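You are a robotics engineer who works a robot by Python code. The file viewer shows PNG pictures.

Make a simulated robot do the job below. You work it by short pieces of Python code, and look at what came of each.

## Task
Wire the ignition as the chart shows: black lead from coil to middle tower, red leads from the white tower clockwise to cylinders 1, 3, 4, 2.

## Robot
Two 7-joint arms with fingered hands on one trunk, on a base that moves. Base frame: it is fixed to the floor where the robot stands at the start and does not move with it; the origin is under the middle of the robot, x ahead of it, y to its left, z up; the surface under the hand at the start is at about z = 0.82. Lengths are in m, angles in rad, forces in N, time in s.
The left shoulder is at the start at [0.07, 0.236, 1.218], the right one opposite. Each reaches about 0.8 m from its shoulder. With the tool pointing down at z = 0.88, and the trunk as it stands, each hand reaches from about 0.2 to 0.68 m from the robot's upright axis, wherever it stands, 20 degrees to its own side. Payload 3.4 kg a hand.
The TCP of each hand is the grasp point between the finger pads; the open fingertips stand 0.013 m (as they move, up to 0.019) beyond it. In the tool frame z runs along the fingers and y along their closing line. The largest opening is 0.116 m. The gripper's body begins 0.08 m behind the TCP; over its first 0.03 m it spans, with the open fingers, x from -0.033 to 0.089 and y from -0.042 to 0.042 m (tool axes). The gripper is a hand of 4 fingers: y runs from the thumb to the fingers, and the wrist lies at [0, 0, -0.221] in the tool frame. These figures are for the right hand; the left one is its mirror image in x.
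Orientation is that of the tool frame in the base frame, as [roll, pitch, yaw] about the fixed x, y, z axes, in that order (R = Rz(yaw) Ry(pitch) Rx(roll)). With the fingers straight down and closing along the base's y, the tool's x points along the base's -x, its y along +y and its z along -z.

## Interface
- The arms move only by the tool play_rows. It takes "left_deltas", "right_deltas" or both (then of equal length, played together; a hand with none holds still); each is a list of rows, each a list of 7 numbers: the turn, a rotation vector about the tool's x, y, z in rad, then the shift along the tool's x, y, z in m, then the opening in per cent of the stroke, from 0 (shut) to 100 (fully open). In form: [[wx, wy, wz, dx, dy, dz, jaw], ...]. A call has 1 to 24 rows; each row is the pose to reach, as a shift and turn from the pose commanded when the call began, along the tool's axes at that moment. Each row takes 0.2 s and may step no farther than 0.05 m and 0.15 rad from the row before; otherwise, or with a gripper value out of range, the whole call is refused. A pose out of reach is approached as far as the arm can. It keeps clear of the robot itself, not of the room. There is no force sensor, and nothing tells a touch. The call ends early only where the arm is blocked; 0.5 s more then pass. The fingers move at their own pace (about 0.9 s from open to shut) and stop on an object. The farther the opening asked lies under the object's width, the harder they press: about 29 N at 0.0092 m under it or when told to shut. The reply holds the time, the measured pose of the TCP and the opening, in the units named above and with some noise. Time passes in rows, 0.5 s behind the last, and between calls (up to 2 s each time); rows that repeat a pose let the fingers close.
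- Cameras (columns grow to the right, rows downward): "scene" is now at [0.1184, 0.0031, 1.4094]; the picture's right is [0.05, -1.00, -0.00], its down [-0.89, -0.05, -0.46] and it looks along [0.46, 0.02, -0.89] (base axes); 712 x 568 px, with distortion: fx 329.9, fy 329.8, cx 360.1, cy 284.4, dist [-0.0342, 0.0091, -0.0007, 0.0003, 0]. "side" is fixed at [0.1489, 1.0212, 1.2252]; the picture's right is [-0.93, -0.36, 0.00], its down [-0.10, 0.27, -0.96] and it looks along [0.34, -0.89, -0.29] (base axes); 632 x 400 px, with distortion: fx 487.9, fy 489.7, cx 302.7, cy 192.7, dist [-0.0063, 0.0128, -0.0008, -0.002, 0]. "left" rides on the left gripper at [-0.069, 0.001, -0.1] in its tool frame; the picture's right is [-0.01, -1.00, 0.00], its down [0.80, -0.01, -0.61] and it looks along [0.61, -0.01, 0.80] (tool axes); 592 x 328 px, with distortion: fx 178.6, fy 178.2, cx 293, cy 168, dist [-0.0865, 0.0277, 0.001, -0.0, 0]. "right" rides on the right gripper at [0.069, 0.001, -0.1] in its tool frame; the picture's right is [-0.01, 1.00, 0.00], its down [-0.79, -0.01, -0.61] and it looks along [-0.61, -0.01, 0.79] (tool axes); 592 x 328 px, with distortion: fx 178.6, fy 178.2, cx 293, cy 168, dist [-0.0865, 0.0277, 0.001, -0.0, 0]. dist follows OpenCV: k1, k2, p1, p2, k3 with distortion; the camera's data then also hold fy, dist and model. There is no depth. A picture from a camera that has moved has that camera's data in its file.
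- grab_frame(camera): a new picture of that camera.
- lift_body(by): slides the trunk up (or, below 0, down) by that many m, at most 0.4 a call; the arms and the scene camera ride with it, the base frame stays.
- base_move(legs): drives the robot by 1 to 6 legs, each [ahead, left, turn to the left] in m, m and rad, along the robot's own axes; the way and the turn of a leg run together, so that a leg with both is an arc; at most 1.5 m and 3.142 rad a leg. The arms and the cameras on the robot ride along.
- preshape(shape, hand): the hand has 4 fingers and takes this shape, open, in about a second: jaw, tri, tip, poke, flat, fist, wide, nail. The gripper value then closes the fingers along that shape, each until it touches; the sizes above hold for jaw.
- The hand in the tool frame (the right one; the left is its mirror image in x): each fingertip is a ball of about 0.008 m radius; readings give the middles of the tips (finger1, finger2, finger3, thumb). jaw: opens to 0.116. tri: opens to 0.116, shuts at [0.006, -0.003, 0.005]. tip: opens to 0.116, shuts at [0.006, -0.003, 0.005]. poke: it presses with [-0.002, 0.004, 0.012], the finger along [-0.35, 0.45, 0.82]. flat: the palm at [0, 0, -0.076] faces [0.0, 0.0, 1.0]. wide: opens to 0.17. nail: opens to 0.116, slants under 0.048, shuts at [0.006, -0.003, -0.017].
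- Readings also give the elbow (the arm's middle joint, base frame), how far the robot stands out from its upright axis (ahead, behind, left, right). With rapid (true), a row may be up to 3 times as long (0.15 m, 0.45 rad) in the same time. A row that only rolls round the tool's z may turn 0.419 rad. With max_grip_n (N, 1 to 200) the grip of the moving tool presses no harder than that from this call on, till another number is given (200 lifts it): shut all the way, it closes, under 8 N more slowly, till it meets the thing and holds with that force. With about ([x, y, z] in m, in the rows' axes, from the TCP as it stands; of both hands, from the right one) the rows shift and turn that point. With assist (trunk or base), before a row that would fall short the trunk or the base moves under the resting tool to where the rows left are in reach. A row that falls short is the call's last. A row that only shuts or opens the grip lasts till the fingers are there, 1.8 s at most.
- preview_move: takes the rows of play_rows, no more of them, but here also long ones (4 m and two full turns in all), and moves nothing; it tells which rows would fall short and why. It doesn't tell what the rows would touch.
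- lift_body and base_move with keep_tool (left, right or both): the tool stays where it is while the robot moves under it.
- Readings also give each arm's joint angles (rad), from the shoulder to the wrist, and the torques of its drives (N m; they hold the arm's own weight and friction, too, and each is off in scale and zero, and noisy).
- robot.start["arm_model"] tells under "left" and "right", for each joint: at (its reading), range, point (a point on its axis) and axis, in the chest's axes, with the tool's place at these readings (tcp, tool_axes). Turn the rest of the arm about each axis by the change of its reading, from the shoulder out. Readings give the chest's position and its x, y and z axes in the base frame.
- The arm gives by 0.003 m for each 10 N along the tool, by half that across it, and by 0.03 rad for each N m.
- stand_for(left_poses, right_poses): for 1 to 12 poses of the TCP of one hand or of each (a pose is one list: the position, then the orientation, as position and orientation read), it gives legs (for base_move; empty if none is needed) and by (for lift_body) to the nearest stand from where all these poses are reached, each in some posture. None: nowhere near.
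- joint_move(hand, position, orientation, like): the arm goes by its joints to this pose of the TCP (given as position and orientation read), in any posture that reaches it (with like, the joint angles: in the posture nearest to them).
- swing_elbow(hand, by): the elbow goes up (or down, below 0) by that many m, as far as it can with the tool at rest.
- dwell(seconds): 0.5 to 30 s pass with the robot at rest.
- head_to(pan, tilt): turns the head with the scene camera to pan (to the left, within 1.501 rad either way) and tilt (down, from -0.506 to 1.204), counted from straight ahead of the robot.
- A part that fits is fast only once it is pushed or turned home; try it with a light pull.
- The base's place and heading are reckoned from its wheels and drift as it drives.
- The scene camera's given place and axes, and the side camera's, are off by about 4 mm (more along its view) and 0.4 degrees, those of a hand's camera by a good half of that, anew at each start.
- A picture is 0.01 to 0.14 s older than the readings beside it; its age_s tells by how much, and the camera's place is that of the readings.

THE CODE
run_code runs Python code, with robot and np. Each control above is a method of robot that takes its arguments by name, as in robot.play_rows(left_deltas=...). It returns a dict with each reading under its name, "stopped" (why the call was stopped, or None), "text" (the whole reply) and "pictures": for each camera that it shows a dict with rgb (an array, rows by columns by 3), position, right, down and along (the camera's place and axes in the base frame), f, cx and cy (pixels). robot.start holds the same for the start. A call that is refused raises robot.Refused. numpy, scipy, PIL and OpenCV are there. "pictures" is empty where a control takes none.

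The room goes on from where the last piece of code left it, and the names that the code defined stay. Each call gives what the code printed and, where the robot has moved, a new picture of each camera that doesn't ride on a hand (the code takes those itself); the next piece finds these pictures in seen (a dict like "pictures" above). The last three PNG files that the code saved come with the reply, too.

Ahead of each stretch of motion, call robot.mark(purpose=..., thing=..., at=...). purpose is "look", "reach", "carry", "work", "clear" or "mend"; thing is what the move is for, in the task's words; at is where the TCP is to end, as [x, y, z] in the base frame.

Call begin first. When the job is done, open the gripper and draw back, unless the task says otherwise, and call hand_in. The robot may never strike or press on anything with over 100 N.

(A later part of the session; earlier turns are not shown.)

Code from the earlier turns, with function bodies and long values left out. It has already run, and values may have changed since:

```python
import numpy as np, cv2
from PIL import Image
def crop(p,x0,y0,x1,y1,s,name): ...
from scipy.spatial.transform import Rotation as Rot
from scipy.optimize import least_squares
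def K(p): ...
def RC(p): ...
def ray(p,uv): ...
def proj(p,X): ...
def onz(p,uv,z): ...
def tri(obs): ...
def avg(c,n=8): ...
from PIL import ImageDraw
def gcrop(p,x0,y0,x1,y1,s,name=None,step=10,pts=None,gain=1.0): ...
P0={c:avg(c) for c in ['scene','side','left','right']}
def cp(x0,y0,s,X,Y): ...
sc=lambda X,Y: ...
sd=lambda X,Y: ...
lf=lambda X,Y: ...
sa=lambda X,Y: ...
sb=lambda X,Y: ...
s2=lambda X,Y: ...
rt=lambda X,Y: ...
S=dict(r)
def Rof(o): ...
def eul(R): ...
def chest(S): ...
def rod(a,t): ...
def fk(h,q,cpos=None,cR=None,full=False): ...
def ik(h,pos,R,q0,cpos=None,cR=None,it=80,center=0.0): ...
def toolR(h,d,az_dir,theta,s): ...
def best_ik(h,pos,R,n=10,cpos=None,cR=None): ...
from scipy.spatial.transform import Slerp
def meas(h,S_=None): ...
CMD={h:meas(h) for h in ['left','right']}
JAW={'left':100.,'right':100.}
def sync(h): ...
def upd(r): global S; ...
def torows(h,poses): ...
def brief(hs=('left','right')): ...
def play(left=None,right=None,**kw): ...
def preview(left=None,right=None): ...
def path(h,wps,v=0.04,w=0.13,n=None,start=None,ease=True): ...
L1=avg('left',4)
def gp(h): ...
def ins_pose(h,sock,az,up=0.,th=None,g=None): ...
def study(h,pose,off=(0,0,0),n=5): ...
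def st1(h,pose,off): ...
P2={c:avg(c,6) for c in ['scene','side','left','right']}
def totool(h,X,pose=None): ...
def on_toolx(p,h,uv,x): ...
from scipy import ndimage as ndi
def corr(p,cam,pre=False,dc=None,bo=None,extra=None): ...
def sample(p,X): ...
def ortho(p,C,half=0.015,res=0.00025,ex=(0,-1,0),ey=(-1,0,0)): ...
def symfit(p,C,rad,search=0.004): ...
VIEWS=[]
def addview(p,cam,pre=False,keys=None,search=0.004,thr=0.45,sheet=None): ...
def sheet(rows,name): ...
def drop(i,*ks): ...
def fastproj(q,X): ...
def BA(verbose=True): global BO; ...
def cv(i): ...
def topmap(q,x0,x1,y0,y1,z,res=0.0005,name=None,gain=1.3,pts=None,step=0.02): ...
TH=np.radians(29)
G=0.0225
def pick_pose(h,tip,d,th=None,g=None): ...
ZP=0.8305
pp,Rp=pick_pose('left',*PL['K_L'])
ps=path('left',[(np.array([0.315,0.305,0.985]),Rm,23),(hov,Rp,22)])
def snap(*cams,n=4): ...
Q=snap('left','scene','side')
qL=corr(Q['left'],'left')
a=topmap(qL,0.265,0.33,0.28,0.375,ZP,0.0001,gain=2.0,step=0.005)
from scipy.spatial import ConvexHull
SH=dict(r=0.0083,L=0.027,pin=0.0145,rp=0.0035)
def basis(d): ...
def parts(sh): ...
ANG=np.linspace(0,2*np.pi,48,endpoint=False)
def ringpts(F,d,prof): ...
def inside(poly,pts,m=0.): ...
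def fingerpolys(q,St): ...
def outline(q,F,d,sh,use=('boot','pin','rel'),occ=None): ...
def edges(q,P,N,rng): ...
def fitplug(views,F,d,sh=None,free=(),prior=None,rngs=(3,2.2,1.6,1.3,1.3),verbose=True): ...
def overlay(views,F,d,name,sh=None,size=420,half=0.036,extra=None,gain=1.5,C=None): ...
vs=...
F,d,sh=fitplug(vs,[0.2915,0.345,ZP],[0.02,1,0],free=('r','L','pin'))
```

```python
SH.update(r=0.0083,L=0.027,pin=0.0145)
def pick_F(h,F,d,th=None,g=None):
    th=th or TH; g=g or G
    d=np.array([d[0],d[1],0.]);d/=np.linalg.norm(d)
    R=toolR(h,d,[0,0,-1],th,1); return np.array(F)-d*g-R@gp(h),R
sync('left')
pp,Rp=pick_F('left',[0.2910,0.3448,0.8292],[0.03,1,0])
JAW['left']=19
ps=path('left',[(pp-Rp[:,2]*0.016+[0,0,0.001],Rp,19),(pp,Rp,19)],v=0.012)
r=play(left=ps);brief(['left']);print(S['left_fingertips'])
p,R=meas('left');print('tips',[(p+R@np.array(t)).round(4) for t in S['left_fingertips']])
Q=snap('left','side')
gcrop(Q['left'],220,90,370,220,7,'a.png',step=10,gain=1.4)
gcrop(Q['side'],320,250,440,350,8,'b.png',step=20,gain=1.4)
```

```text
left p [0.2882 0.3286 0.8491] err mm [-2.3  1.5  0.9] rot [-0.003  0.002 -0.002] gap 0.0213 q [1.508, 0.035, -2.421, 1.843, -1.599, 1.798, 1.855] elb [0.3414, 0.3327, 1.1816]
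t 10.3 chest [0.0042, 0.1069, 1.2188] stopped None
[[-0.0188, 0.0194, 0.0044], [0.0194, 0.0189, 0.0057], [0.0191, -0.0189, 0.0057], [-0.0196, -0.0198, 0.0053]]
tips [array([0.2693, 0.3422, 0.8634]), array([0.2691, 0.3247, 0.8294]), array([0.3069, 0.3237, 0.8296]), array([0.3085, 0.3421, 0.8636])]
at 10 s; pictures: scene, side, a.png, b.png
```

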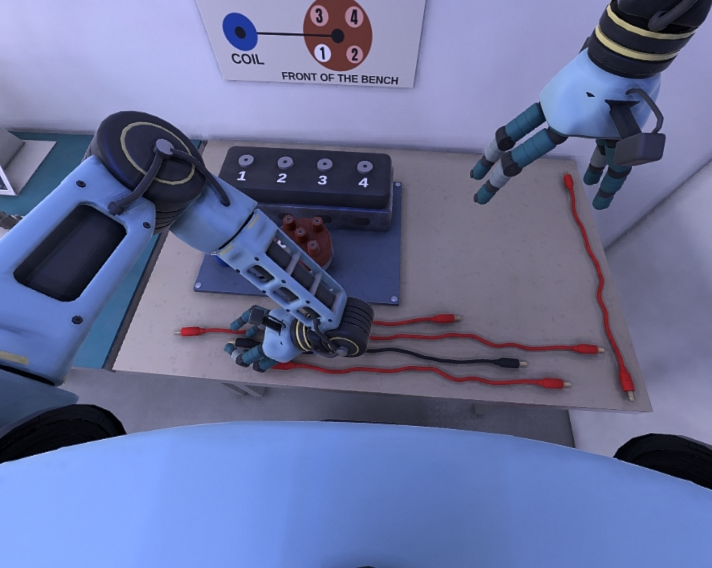

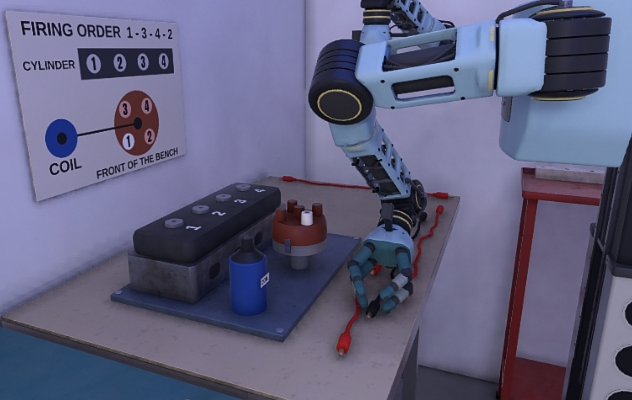

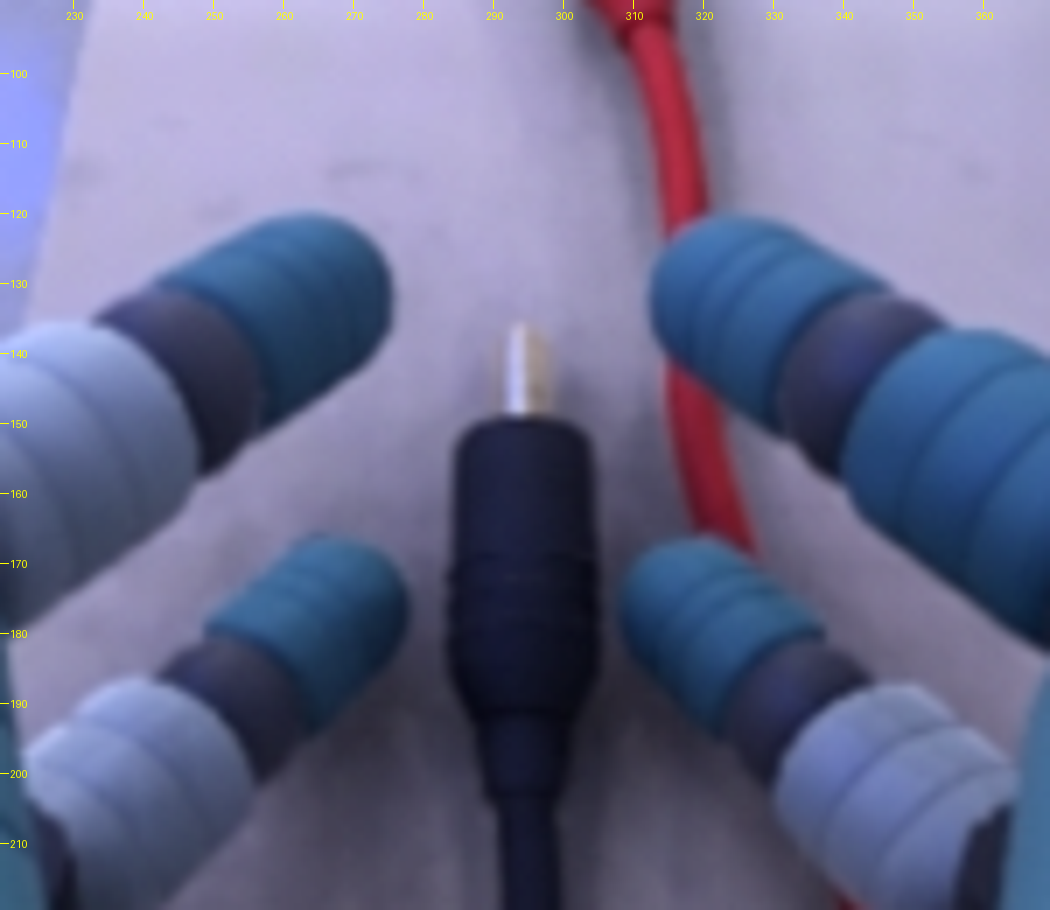

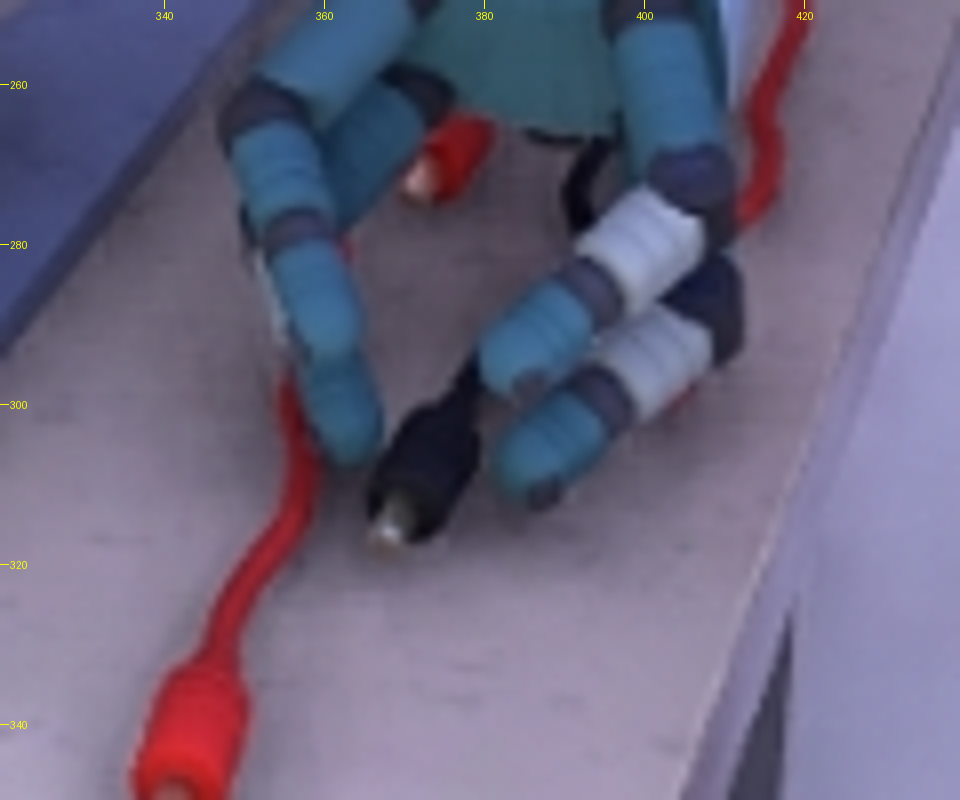

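```python
def rd(n=6):
    rs=[robot.grab_frame(camera='side') for i in range(n)]
    if 'left_position' not in rs[0]: print(rs[0].keys());return None
    out={k:v for k,v in rs[-1].items() if k!='pictures'}
    for h in ['left','right']:
        out[h+'_position']=np.mean([r[h+'_position'] for r in rs],0)
        out[h+'_orientation']=Rot.from_euler('xyz',[r[h+'_orientation'] for r in rs]).mean().as_euler('xyz')
        out[h+'_fingertips']=np.mean([r[h+'_fingertips'] for r in rs],0)
    print(np.array([r['left_position'] for r in rs]).std(0),[r['time'] for r in rs])
    return out
x=rd()
q2=corr(Q['left'],'left')
vs=[dict(q=qL,use=('boot','rel')),dict(q=q2,use=('boot','rel'))]
F,d,sh=fitplug(vs,F,d,free=('r','L'))
overlay(vs,F,d,'a.png',sh)
print(Q['left']['position'],[robot.grab_frame(camera='left')['pictures']['left']['position'] for i in range(3)])
```

```text
dict_keys(['stopped', 'text', 'taken', 'pictures'])
F [0.292  0.341  0.8342] d [ 0.0315  0.9981 -0.0527] sd [0.08 0.94 1.89 0.02 0.06 0.1  0.75] rms 0.32 {'r': np.float64(0.00803), 'L': np.float64(0.02666)}
[0.2884 0.2741 0.9592] [array([0.2884, 0.2741, 0.9592]), array([0.2884, 0.2741, 0.9592]), array([0.2884, 0.2741, 0.9592])]
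at 10 s; pictures: a.png
```

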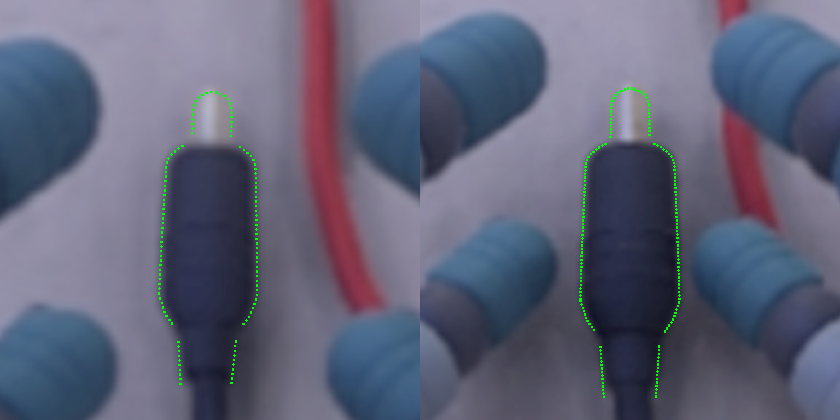

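```python
p,R=meas('left')
print('cam in tool',R.T@(Q['left']['position']-p),R.T@Q['left']['right'],R.T@Q['left']['along'])
print('hover cam',VIEWS[8]['p']['position'],'F in tool',R.T@(F-p))
def ball(q,C,r=0.008):
    v=C-q['position'];v/=np.linalg.norm(v);e1,e2=basis(v);return C+r*(np.cos(ANG)[:,None]*e1+np.sin(ANG)[:,None]*e2)
qs=corr(Q['side'],'side')
tips=[p+R@np.array(t) for t in S['left_fingertips']]
def dots(q,Xs,box,s,name=None,gain=1.4):
    im=gcrop(q,*box,s,gain=gain,step=10);dr=ImageDraw.Draw(im)
    for X in Xs:
        for u,v in fastproj(q,X):
            U=(u-box[0]+.5)*s;V=(v-box[1]+.5)*s;dr.ellipse([U-.8,V-.8,U+.8,V+.8],fill=(255,255,0))
    if name: im.save(name)
    return im
dots(q2,[ball(q2,t) for t in tips],(240,110,350,210),9,'a.png')
dots(qs,[ball(qs,t) for t in tips],(345,275,410,325),16,'b.png')
```

```text
cam in tool [-0.0696 -0.0018 -0.1012] [-0.01   -1.      0.0015] [ 0.6052 -0.005   0.796 ]
hover cam [0.2913 0.2419 0.9904] F in tool [ 0.0069 -0.0034  0.0182]
at 10 s; pictures: a.png, b.png
```

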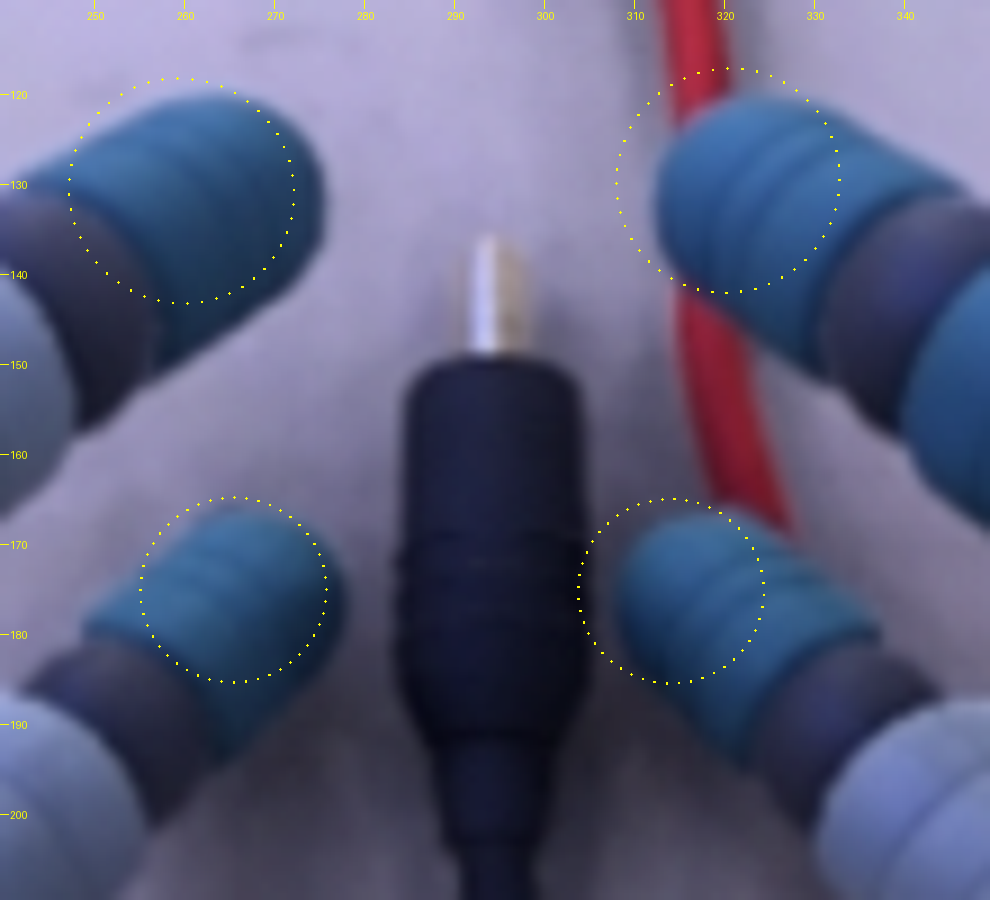

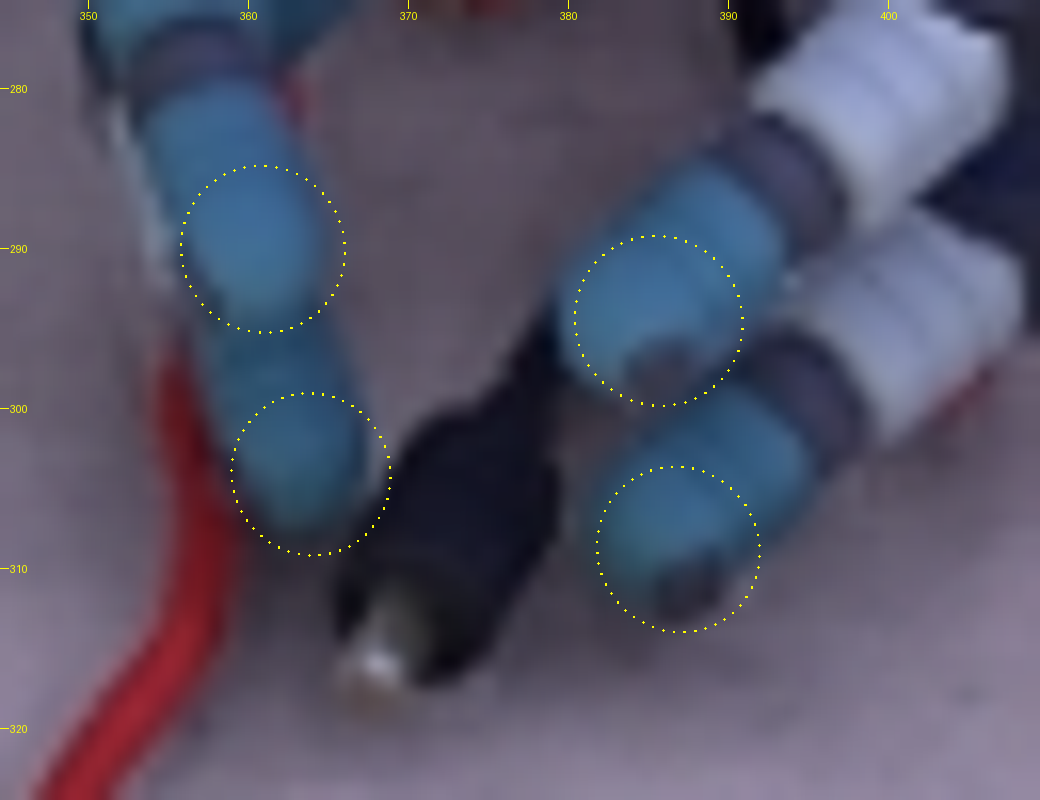

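```python
MOUNT={}
for h in ['left','right']:
    pc=robot.start['pictures'][h];p,R=meas(h,robot.start)
    MOUNT[h]=(R.T@(pc['position']-p),R.T@RC(pc).T);print(h,MOUNT[h][0],MOUNT[h][1].T, 'P0-start',P0[h]['position']-pc['position'])
def settled(h,pic=None):
    pic=pic or robot.grab_frame(camera=h)['pictures'][h]
    t,M=MOUNT[h];R=RC(pic).T@M.T;return np.array(pic['position'])-R@t,R
for nm,pic in [('L1',L1),('P2',P2['left']),('hover',VIEWS[8]['p']),('now',Q['left'])]:
    p,R=settled('left',pic);print(nm,p,eul(R))
print('cmd',CMD['left'][0],eul(CMD['left'][1]),'read',S['left_position'],S['left_orientation'])
print('right',settled('right')[0],S['right_position'])
p,R=settled('left');tips=[p+R@np.array(t) for t in S['left_fingertips']];print(np.array(tips))
dots(q2,[ball(q2,t) for t in tips],(240,110,350,210),9,'a.png')
dots(qs,[ball(qs,t) for t in tips],(345,275,410,325),16,'b.png')
```

```text
left [-0.0701  0.0014 -0.1005] [[-0.0107 -0.9999  0.0017]
 [ 0.7952 -0.0095 -0.6063]
 [ 0.6063 -0.0052  0.7952]] P0-start [-0.  0.  0.]
right [ 0.0704  0.0004 -0.0998] [[-0.01    0.9999 -0.0031]
 [-0.7944 -0.0098 -0.6074]
 [-0.6074 -0.0036  0.7944]] P0-start [0. 0. 0.]
L1 [0.3832 0.2102 1.1086] [-3.14   -0.0016  3.139 ]
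P2 [0.3835 0.3222 1.1075] [-3.1365 -0.0015  3.1411]
hover [0.2939 0.2964 0.8807] [ 3.1387  1.0705 -1.5974]
now [0.2913 0.3278 0.8491] [ 3.137   1.0634 -1.6074]
cmd [0.2905 0.3271 0.8482] [ 3.1416  1.0647 -1.6008] read [0.2882, 0.3286, 0.8491] [3.138, 1.062, -1.606]
right [ 0.3964 -0.0793  1.1408] [0.3963, -0.0792, 1.1398]
[[0.2724 0.3414 0.8634]
 [0.2722 0.324  0.8294]
 [0.31   0.3229 0.8296]
 [0.3116 0.3413 0.8636]]
at 10 s; pictures: a.png, b.png
```

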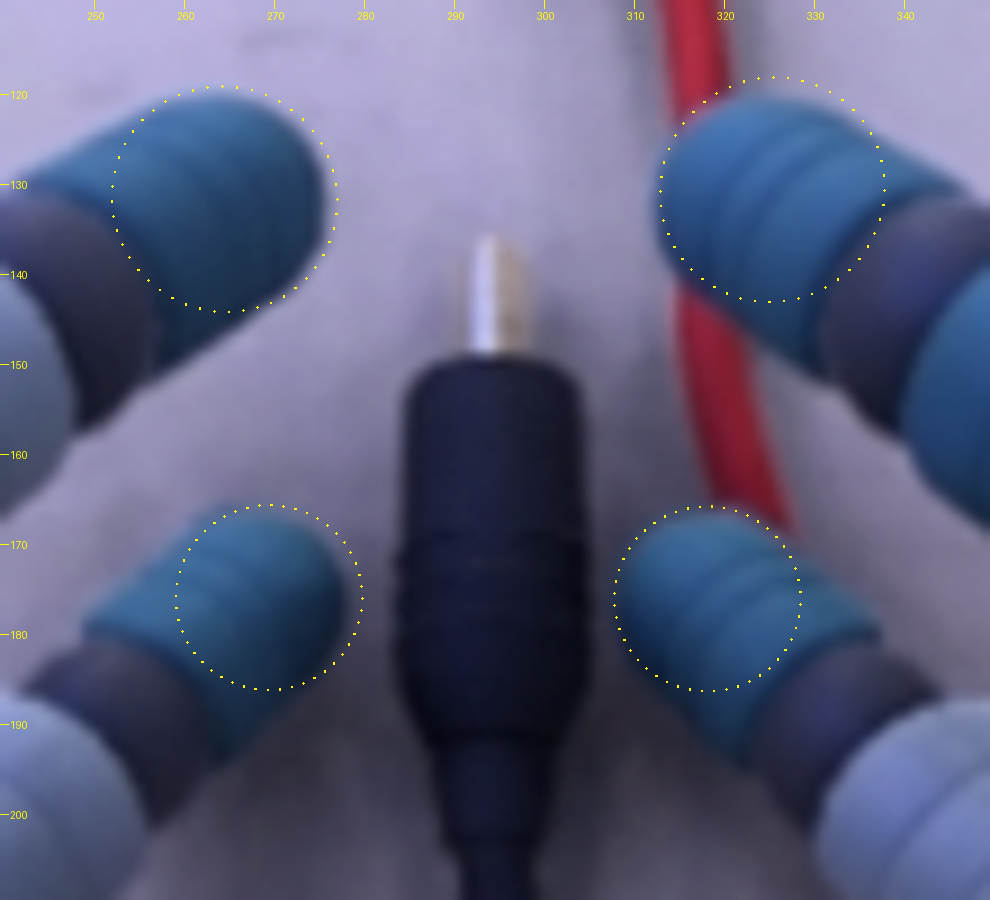

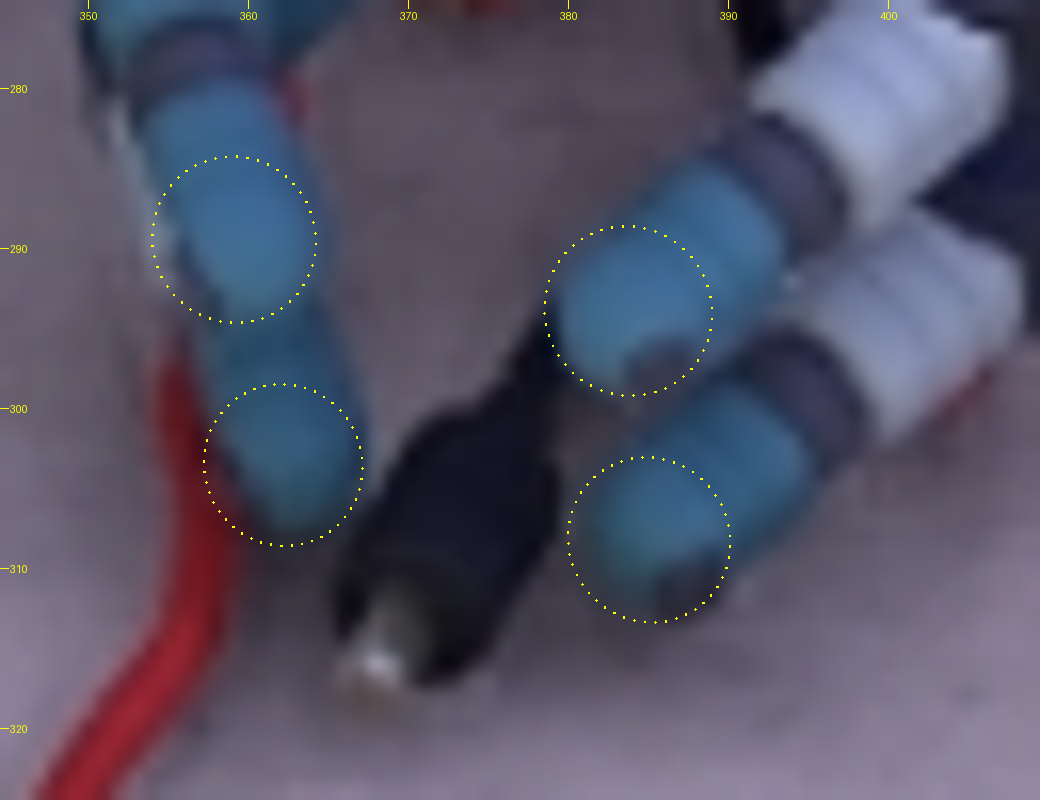

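```python
def hold(h,j,n=1): return [(CMD[h][0],CMD[h][1],j)]*n
r=play(left=hold('left',6.5,2));brief(['left']);print(S['left_fingertips'])
Q=snap('left','side')
gcrop(Q['left'],220,90,370,220,7,'a.png',step=10,gain=1.4)
gcrop(Q['side'],320,250,440,350,8,'b.png',step=20,gain=1.4)
```

```text
left p [0.2881 0.3288 0.849 ] err mm [-2.4  1.7  0.8] rot [-0.003  0.002 -0.002] gap 0.0121 q [1.506, 0.035, -2.423, 1.841, -1.599, 1.798, 1.855] elb [0.3414, 0.3327, 1.1816]
t 11.5 chest [0.0042, 0.1071, 1.2188] stopped None
[[-0.019, 0.0051, 0.0], [0.0192, 0.0128, 0.0036], [0.0191, -0.0137, 0.0035], [-0.0191, -0.0066, 0.0012]]
at 12 s; pictures: scene, side, a.png, b.png
```

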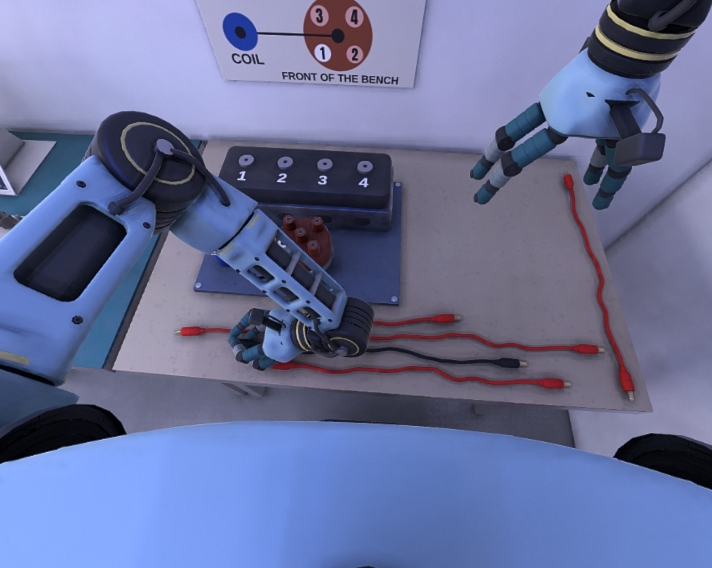

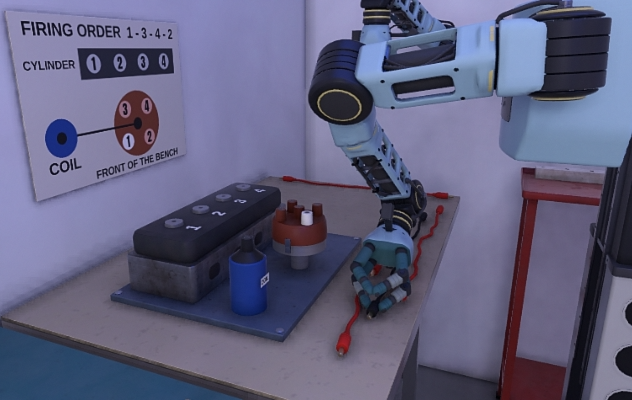

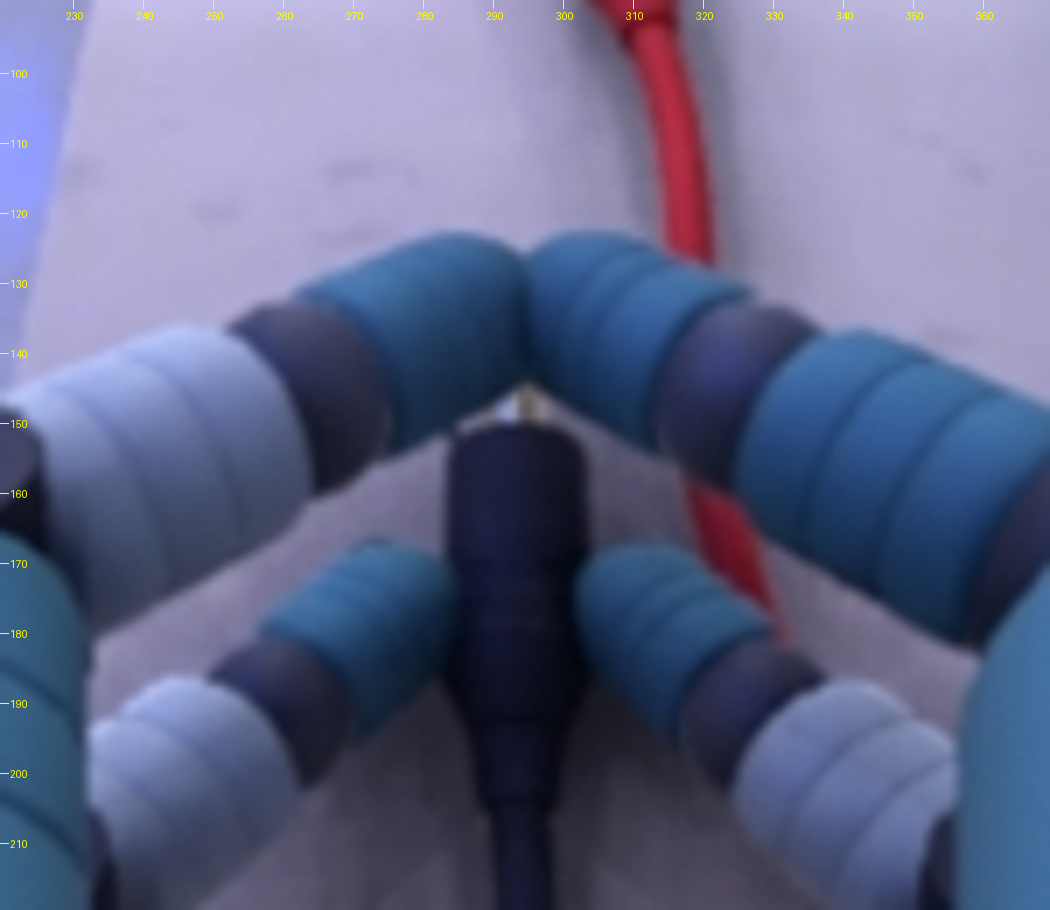

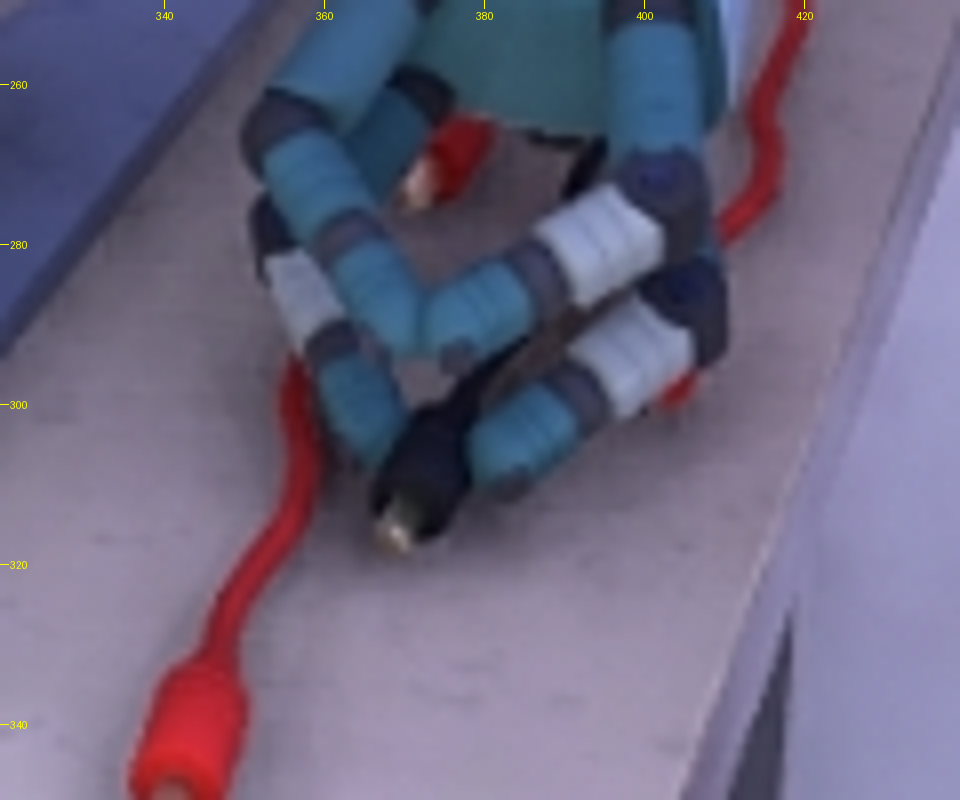

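```python
print(settled('left',Q['left'])[0],[settled('left')[0] for i in range(2)],S['left_position'])
print({k:(v['position'] if k in r['pictures'] else None) for k,v in r['pictures'].items()})
print('scene',Q.get('scene',{}).get('position'),seen['scene']['position'],P2['scene']['position'],P0['scene']['position'])
print('right',settled('right')[0],S['right_position'])
print(r['text'])
g=robot.grab_frame(camera='left');print(g['text'],g['taken'] if not isinstance(g['taken'],dict) else g['taken'].keys())
print(fk('left',S['left_joint angles'])[0],fk('right',S['right_joint angles'])[0])
```

```text
[0.2912 0.328  0.8489] [array([0.2912, 0.328 , 0.8489]), array([0.2912, 0.328 , 0.8489])] [0.2881, 0.3288, 0.849]
{}
scene None [0.1187 0.1108 1.41  ] [0.1185 0.1146 1.4098] [0.1184 0.0031 1.4094]
right [ 0.3964 -0.079   1.1409] [0.3963, -0.079, 1.1399]
time: 11.5
left_position: [0.2881, 0.3288, 0.849]
left_orientation: [3.138, 1.062, -1.606]
left_finger_gap: 0.0121
left_shape: tip
left_fingertips: [[-0.019, 0.0051, 0.0], [0.0192, 0.0128, 0.0036], [0.0191, -0.0137, 0.0035], [-0.0191, -0.0066, 0.0012]]
left_joint angles: [1.506, 0.035, -2.423, 1.841, -1.599, 1.798, 1.855]
left_joint torques: [9.94, -0.12, 3.28, 0.85, 0.17, 0.8, 0.02]
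left_elbow: [0.3414, 0.3327, 1.1816]
right_position: [0.3963, -0.079, 1.1399]
right_orientation: [3.141, -0.003, 3.14]
right_finger_gap: 0.116
right_shape: jaw
right_fingertips: [[0.019, 0.0659, 0.0047], [-0.0188, 0.066, 0.0048], [-0.0189, -0.066, 0.005], [0.0193, -0.0661, 0.0051]]
right_joint angles: [1.552, 0.869, -1.073, 2.018, -1.36, 2.009, 2.763]
right_joint torques: [6.44, 0.56, 3.56, -0.36, -0.06, 0.09, -0.08]
right_elbow: [0.2673, -0.3197, 1.232]
left joints allow a turn about the tool's z of: [4.712, -1.047]
trunk travel left (down, up): [-0.725, 0.215]
robot x, y, heading: [-0.0026, 0.1139, -0.003]
stands out: [0.442, 0.263, 0.301, 0.502]
chest position: [0.0042, 0.1071, 1.2188]
chest axes: [[1.0, -0.0012, -0.0026], [0.0012, 1.0, 0.0008], [0.0026, -0.0008, 1.0]]
head pan, tilt: [0.052, 1.087]
taken 
[0.2877 0.328  0.8497] [ 0.3933 -0.0791  1.1416]
at 12 s; pictures: none, as the robot has not moved
```

```python
# bring the commanded pose into the cameras' frame of reference
def csync(h,pic=None): CMD[h]=settled(h,pic)
csync('left');csync('right')
def flat(z=0.829,s=0.001): return lambda F,d:np.array([(F[2]-z)/s,d[2]/0.02])
vs=[dict(q=cv(4),use=('boot',)),dict(q=cv(0),use=('boot',)),dict(q=cv(7),use=('boot',))]
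FR,dR,_=fitplug(vs,[0.278,-0.165,0.829],[-0.02,-1,0],prior=flat(0.830))
overlay(vs,FR,dR,'a.png')
def about(h,pose,rotvec,shift,pt=None):
    """turn a pose about the grip point (base axes) and shift it"""
    p,R=pose;g=gp(h) if pt is None else pt;R2=Rot.from_rotvec(rotvec).as_matrix()@R
    return p+R@g+np.array(shift)-R2@g,R2
ax=CMD['left'][1][:,1]  # closing axis, about -x
w1=about('left',CMD['left'],ax*0.05,[0,-0.004,0.022]);w2=about('left',CMD['left'],ax*np.radians(50),[0.005,-0.025,0.075])
print(w2[1][:,2])
pR,RR=pick_F('right',[FR[0],FR[1],0.829],dR)
hovR=pR-RR[:,2]*0.035+[0,0,0.015]
Rm=Slerp([0,1],Rot.from_matrix([CMD['right'][1],RR]))(0.55).as_matrix()
JAW['right']=22
psR=path('right',[(np.array([0.315,-0.125,1.0]),Rm,22),(hovR,RR,22)])
psL=path('left',[(*w1,6.5),(*w2,6.5)],n=len(psR)-3,v=0.015)
print(len(psR),len(psL),preview(left=psL+[psL[-1]]*(len(psR)-len(psL)),right=psR))
```

```text
F [ 0.2779 -0.164   0.8292] d [-0.0343 -0.9994  0.0065] sd [0.35 0.52 0.97 0.02 0.02] rms 0.42 {}
[ 0.0035  0.1899 -0.9818]
14 11 every row is in reach
left fingertips at the last pose, as now bent (base frame): [[0.29, 0.334, 0.917], [0.281, 0.298, 0.906], [0.308, 0.297, 0.906], [0.301, 0.334, 0.916]]
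right fingertips at the last pose, as now bent (base frame): [[0.212, -0.125, 0.894], [0.213, -0.107, 0.861], [0.345, -0.111, 0.861], [0.344, -0.13, 0.894]]
at 12 s; pictures: scene, side, a.png
```

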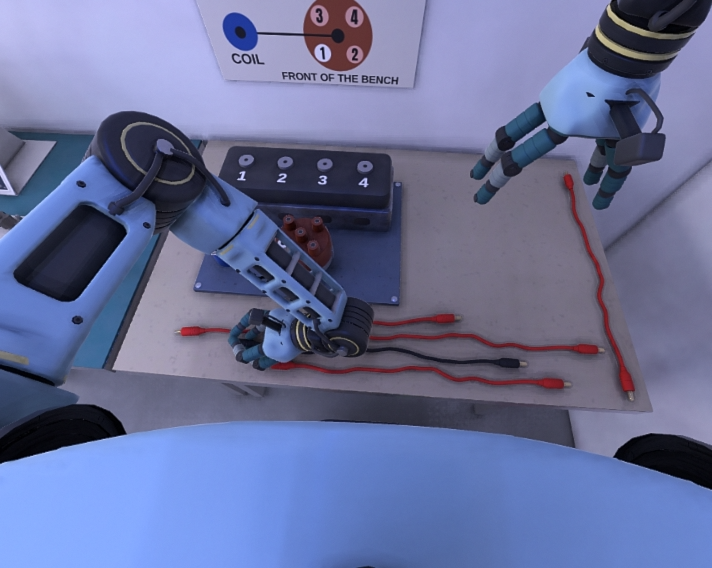

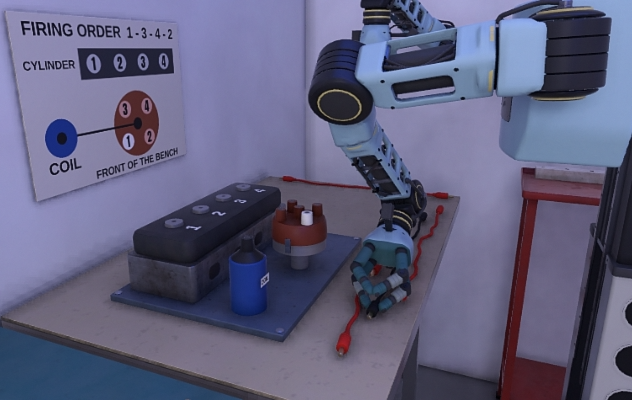

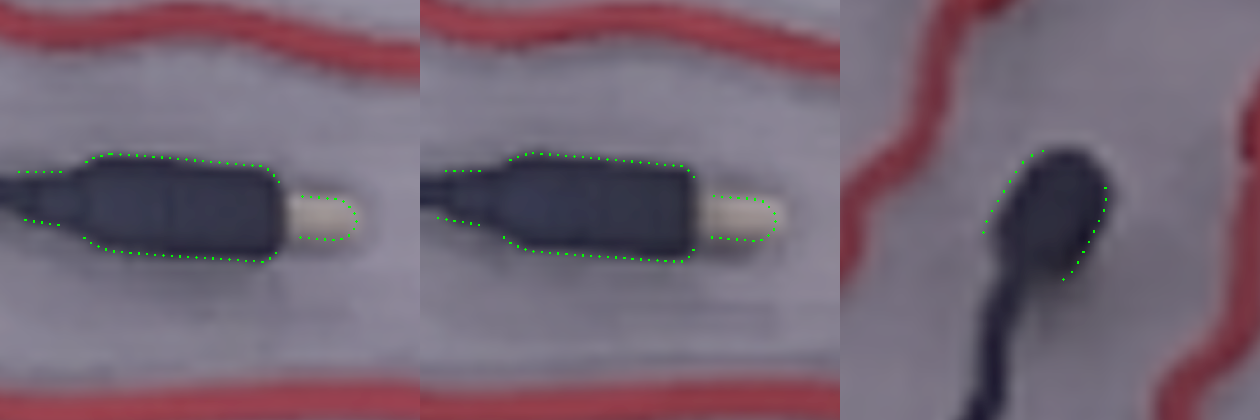

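```python
SH['pin']=0.015
robot.mark(purpose="reach",thing="black lead's right plug",at=pR.tolist())
r=play(left=psL,right=psR);brief();print(S['left_fingertips'])
Q=snap('left','right','scene','side')
for h in ['left','right']: print(h,'settled-cmd',(settled(h,Q[h])[0]-CMD[h][0])*1e3)
Image.fromarray(np.vstack([Q['left']['rgb'],Q['right']['rgb']])).resize((1184,1312),Image.BICUBIC).save('a.png')
gcrop(Q['side'],300,180,480,360,6,'b.png',step=20,gain=1.4)
```

```text
left p [0.2939 0.316  0.9117] err mm [-2.7  0.1 -1.7] rot [-0.004 -0.003 -0.001] gap 0.0119 q [1.82, 0.949, -2.192, 2.466, -1.831, 1.386, 1.491] elb [0.2486, 0.5553, 1.2502]
right p [ 0.279  -0.1142  0.8797] err mm [-0.6  1.5 -0.3] rot [-0.    -0.    -0.005] gap 0.0243 q [1.534, 0.127, -2.335, 1.932, -1.562, 1.881, 1.908] elb [0.3445, -0.1456, 1.1883]
t 15.8 chest [0.0034, 0.1098, 1.2193] stopped None
[[-0.0185, 0.0051, 0.0015], [0.0192, 0.0128, 0.0036], [0.0191, -0.0137, 0.0035], [-0.0191, -0.0066, 0.0012]]
left settled-cmd [-2.3019 -0.1667 -1.5722]
right settled-cmd [-0.2521  1.367  -0.7066]
at 17 s; pictures: scene, side, a.png, b.png
```

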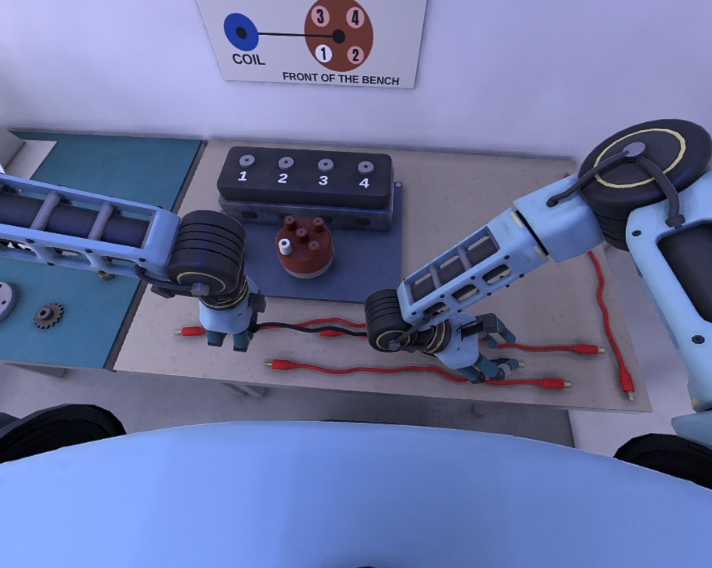

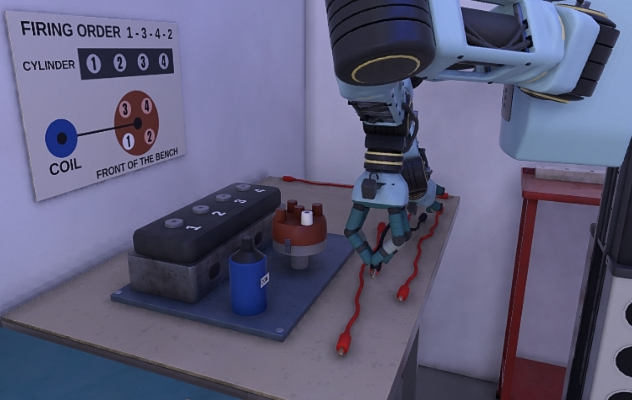

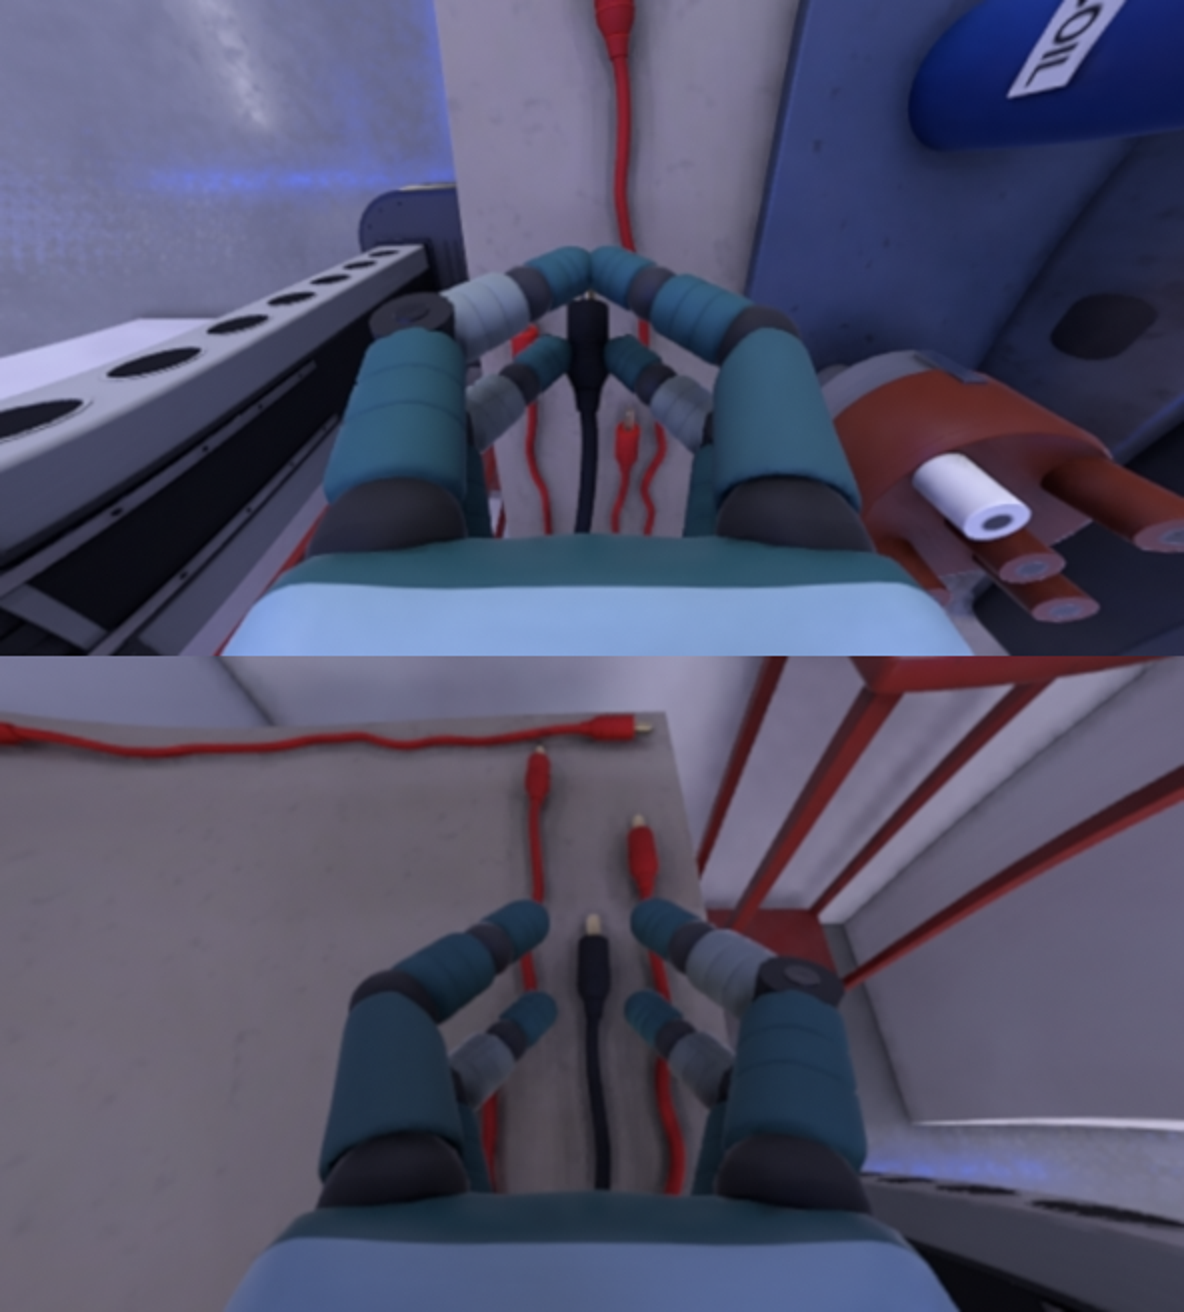

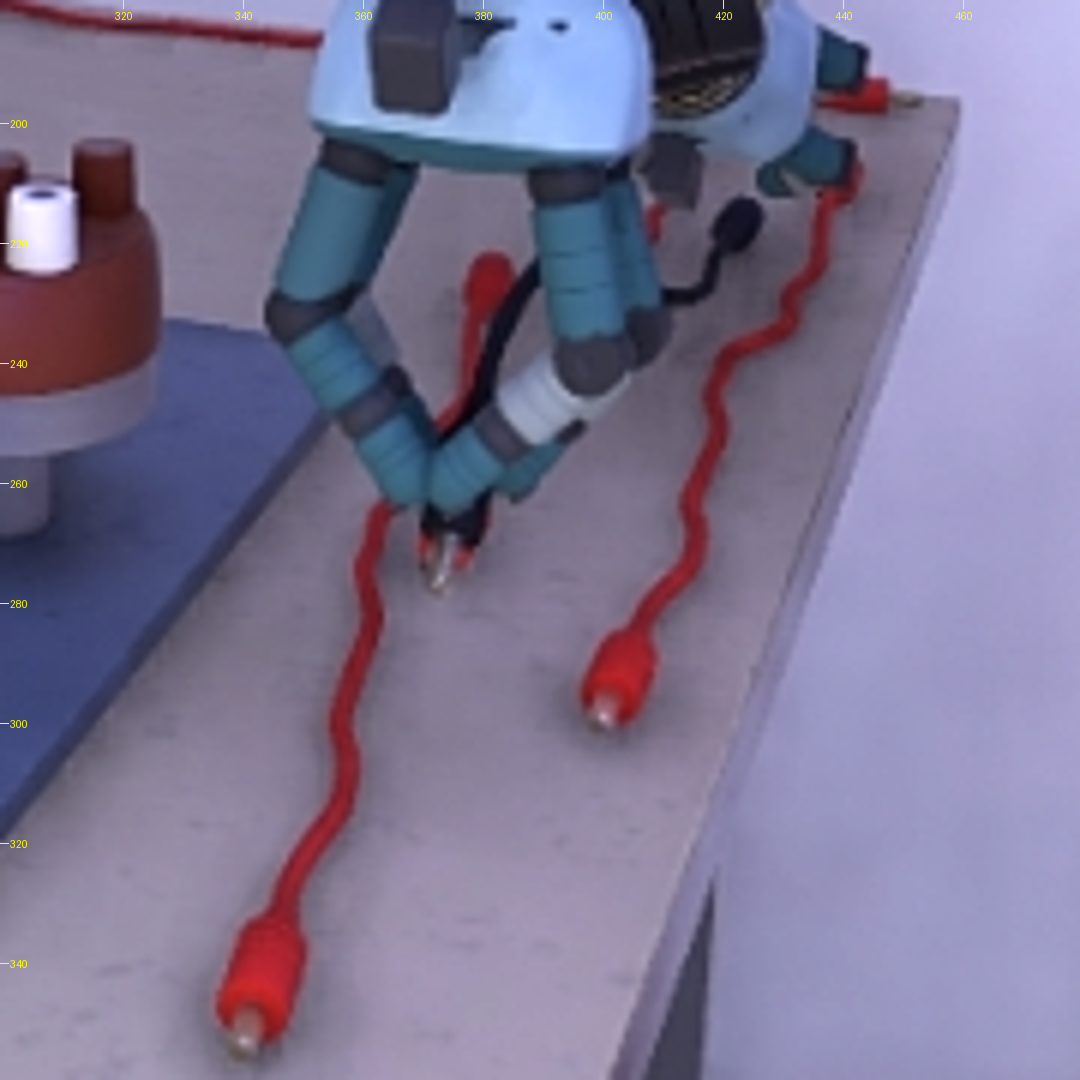

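```python
sheet([addview(Q['left'],'left',keys=['tW','tM','t4','t3','t2']),addview(Q['scene'],'scene')],'b.png')
qR=corr(Q['right'],'right')
vs=[dict(q=qR,use=('boot','rel','pin')),dict(q=corr(Q['side'],'side'),use=('boot',),w=0.5)]
FR,dR,_=fitplug(vs,FR+[0,0.003,0],dR,prior=flat(0.829))
overlay(vs,FR,dR,'a.png')
p,R=settled('right',Q['right'])
dots(qR,[ball(qR,p+R@np.array(t)) for t in S['right_fingertips']],(240,110,350,210),9,'c.png')
```

```text
F [ 0.2748 -0.1605  0.8286] d [-0.0404 -0.9991  0.0097] sd [0.1  0.52 0.76 0.01 0.02] rms 0.41 {}
at 17 s; pictures: b.png, a.png, c.png
```

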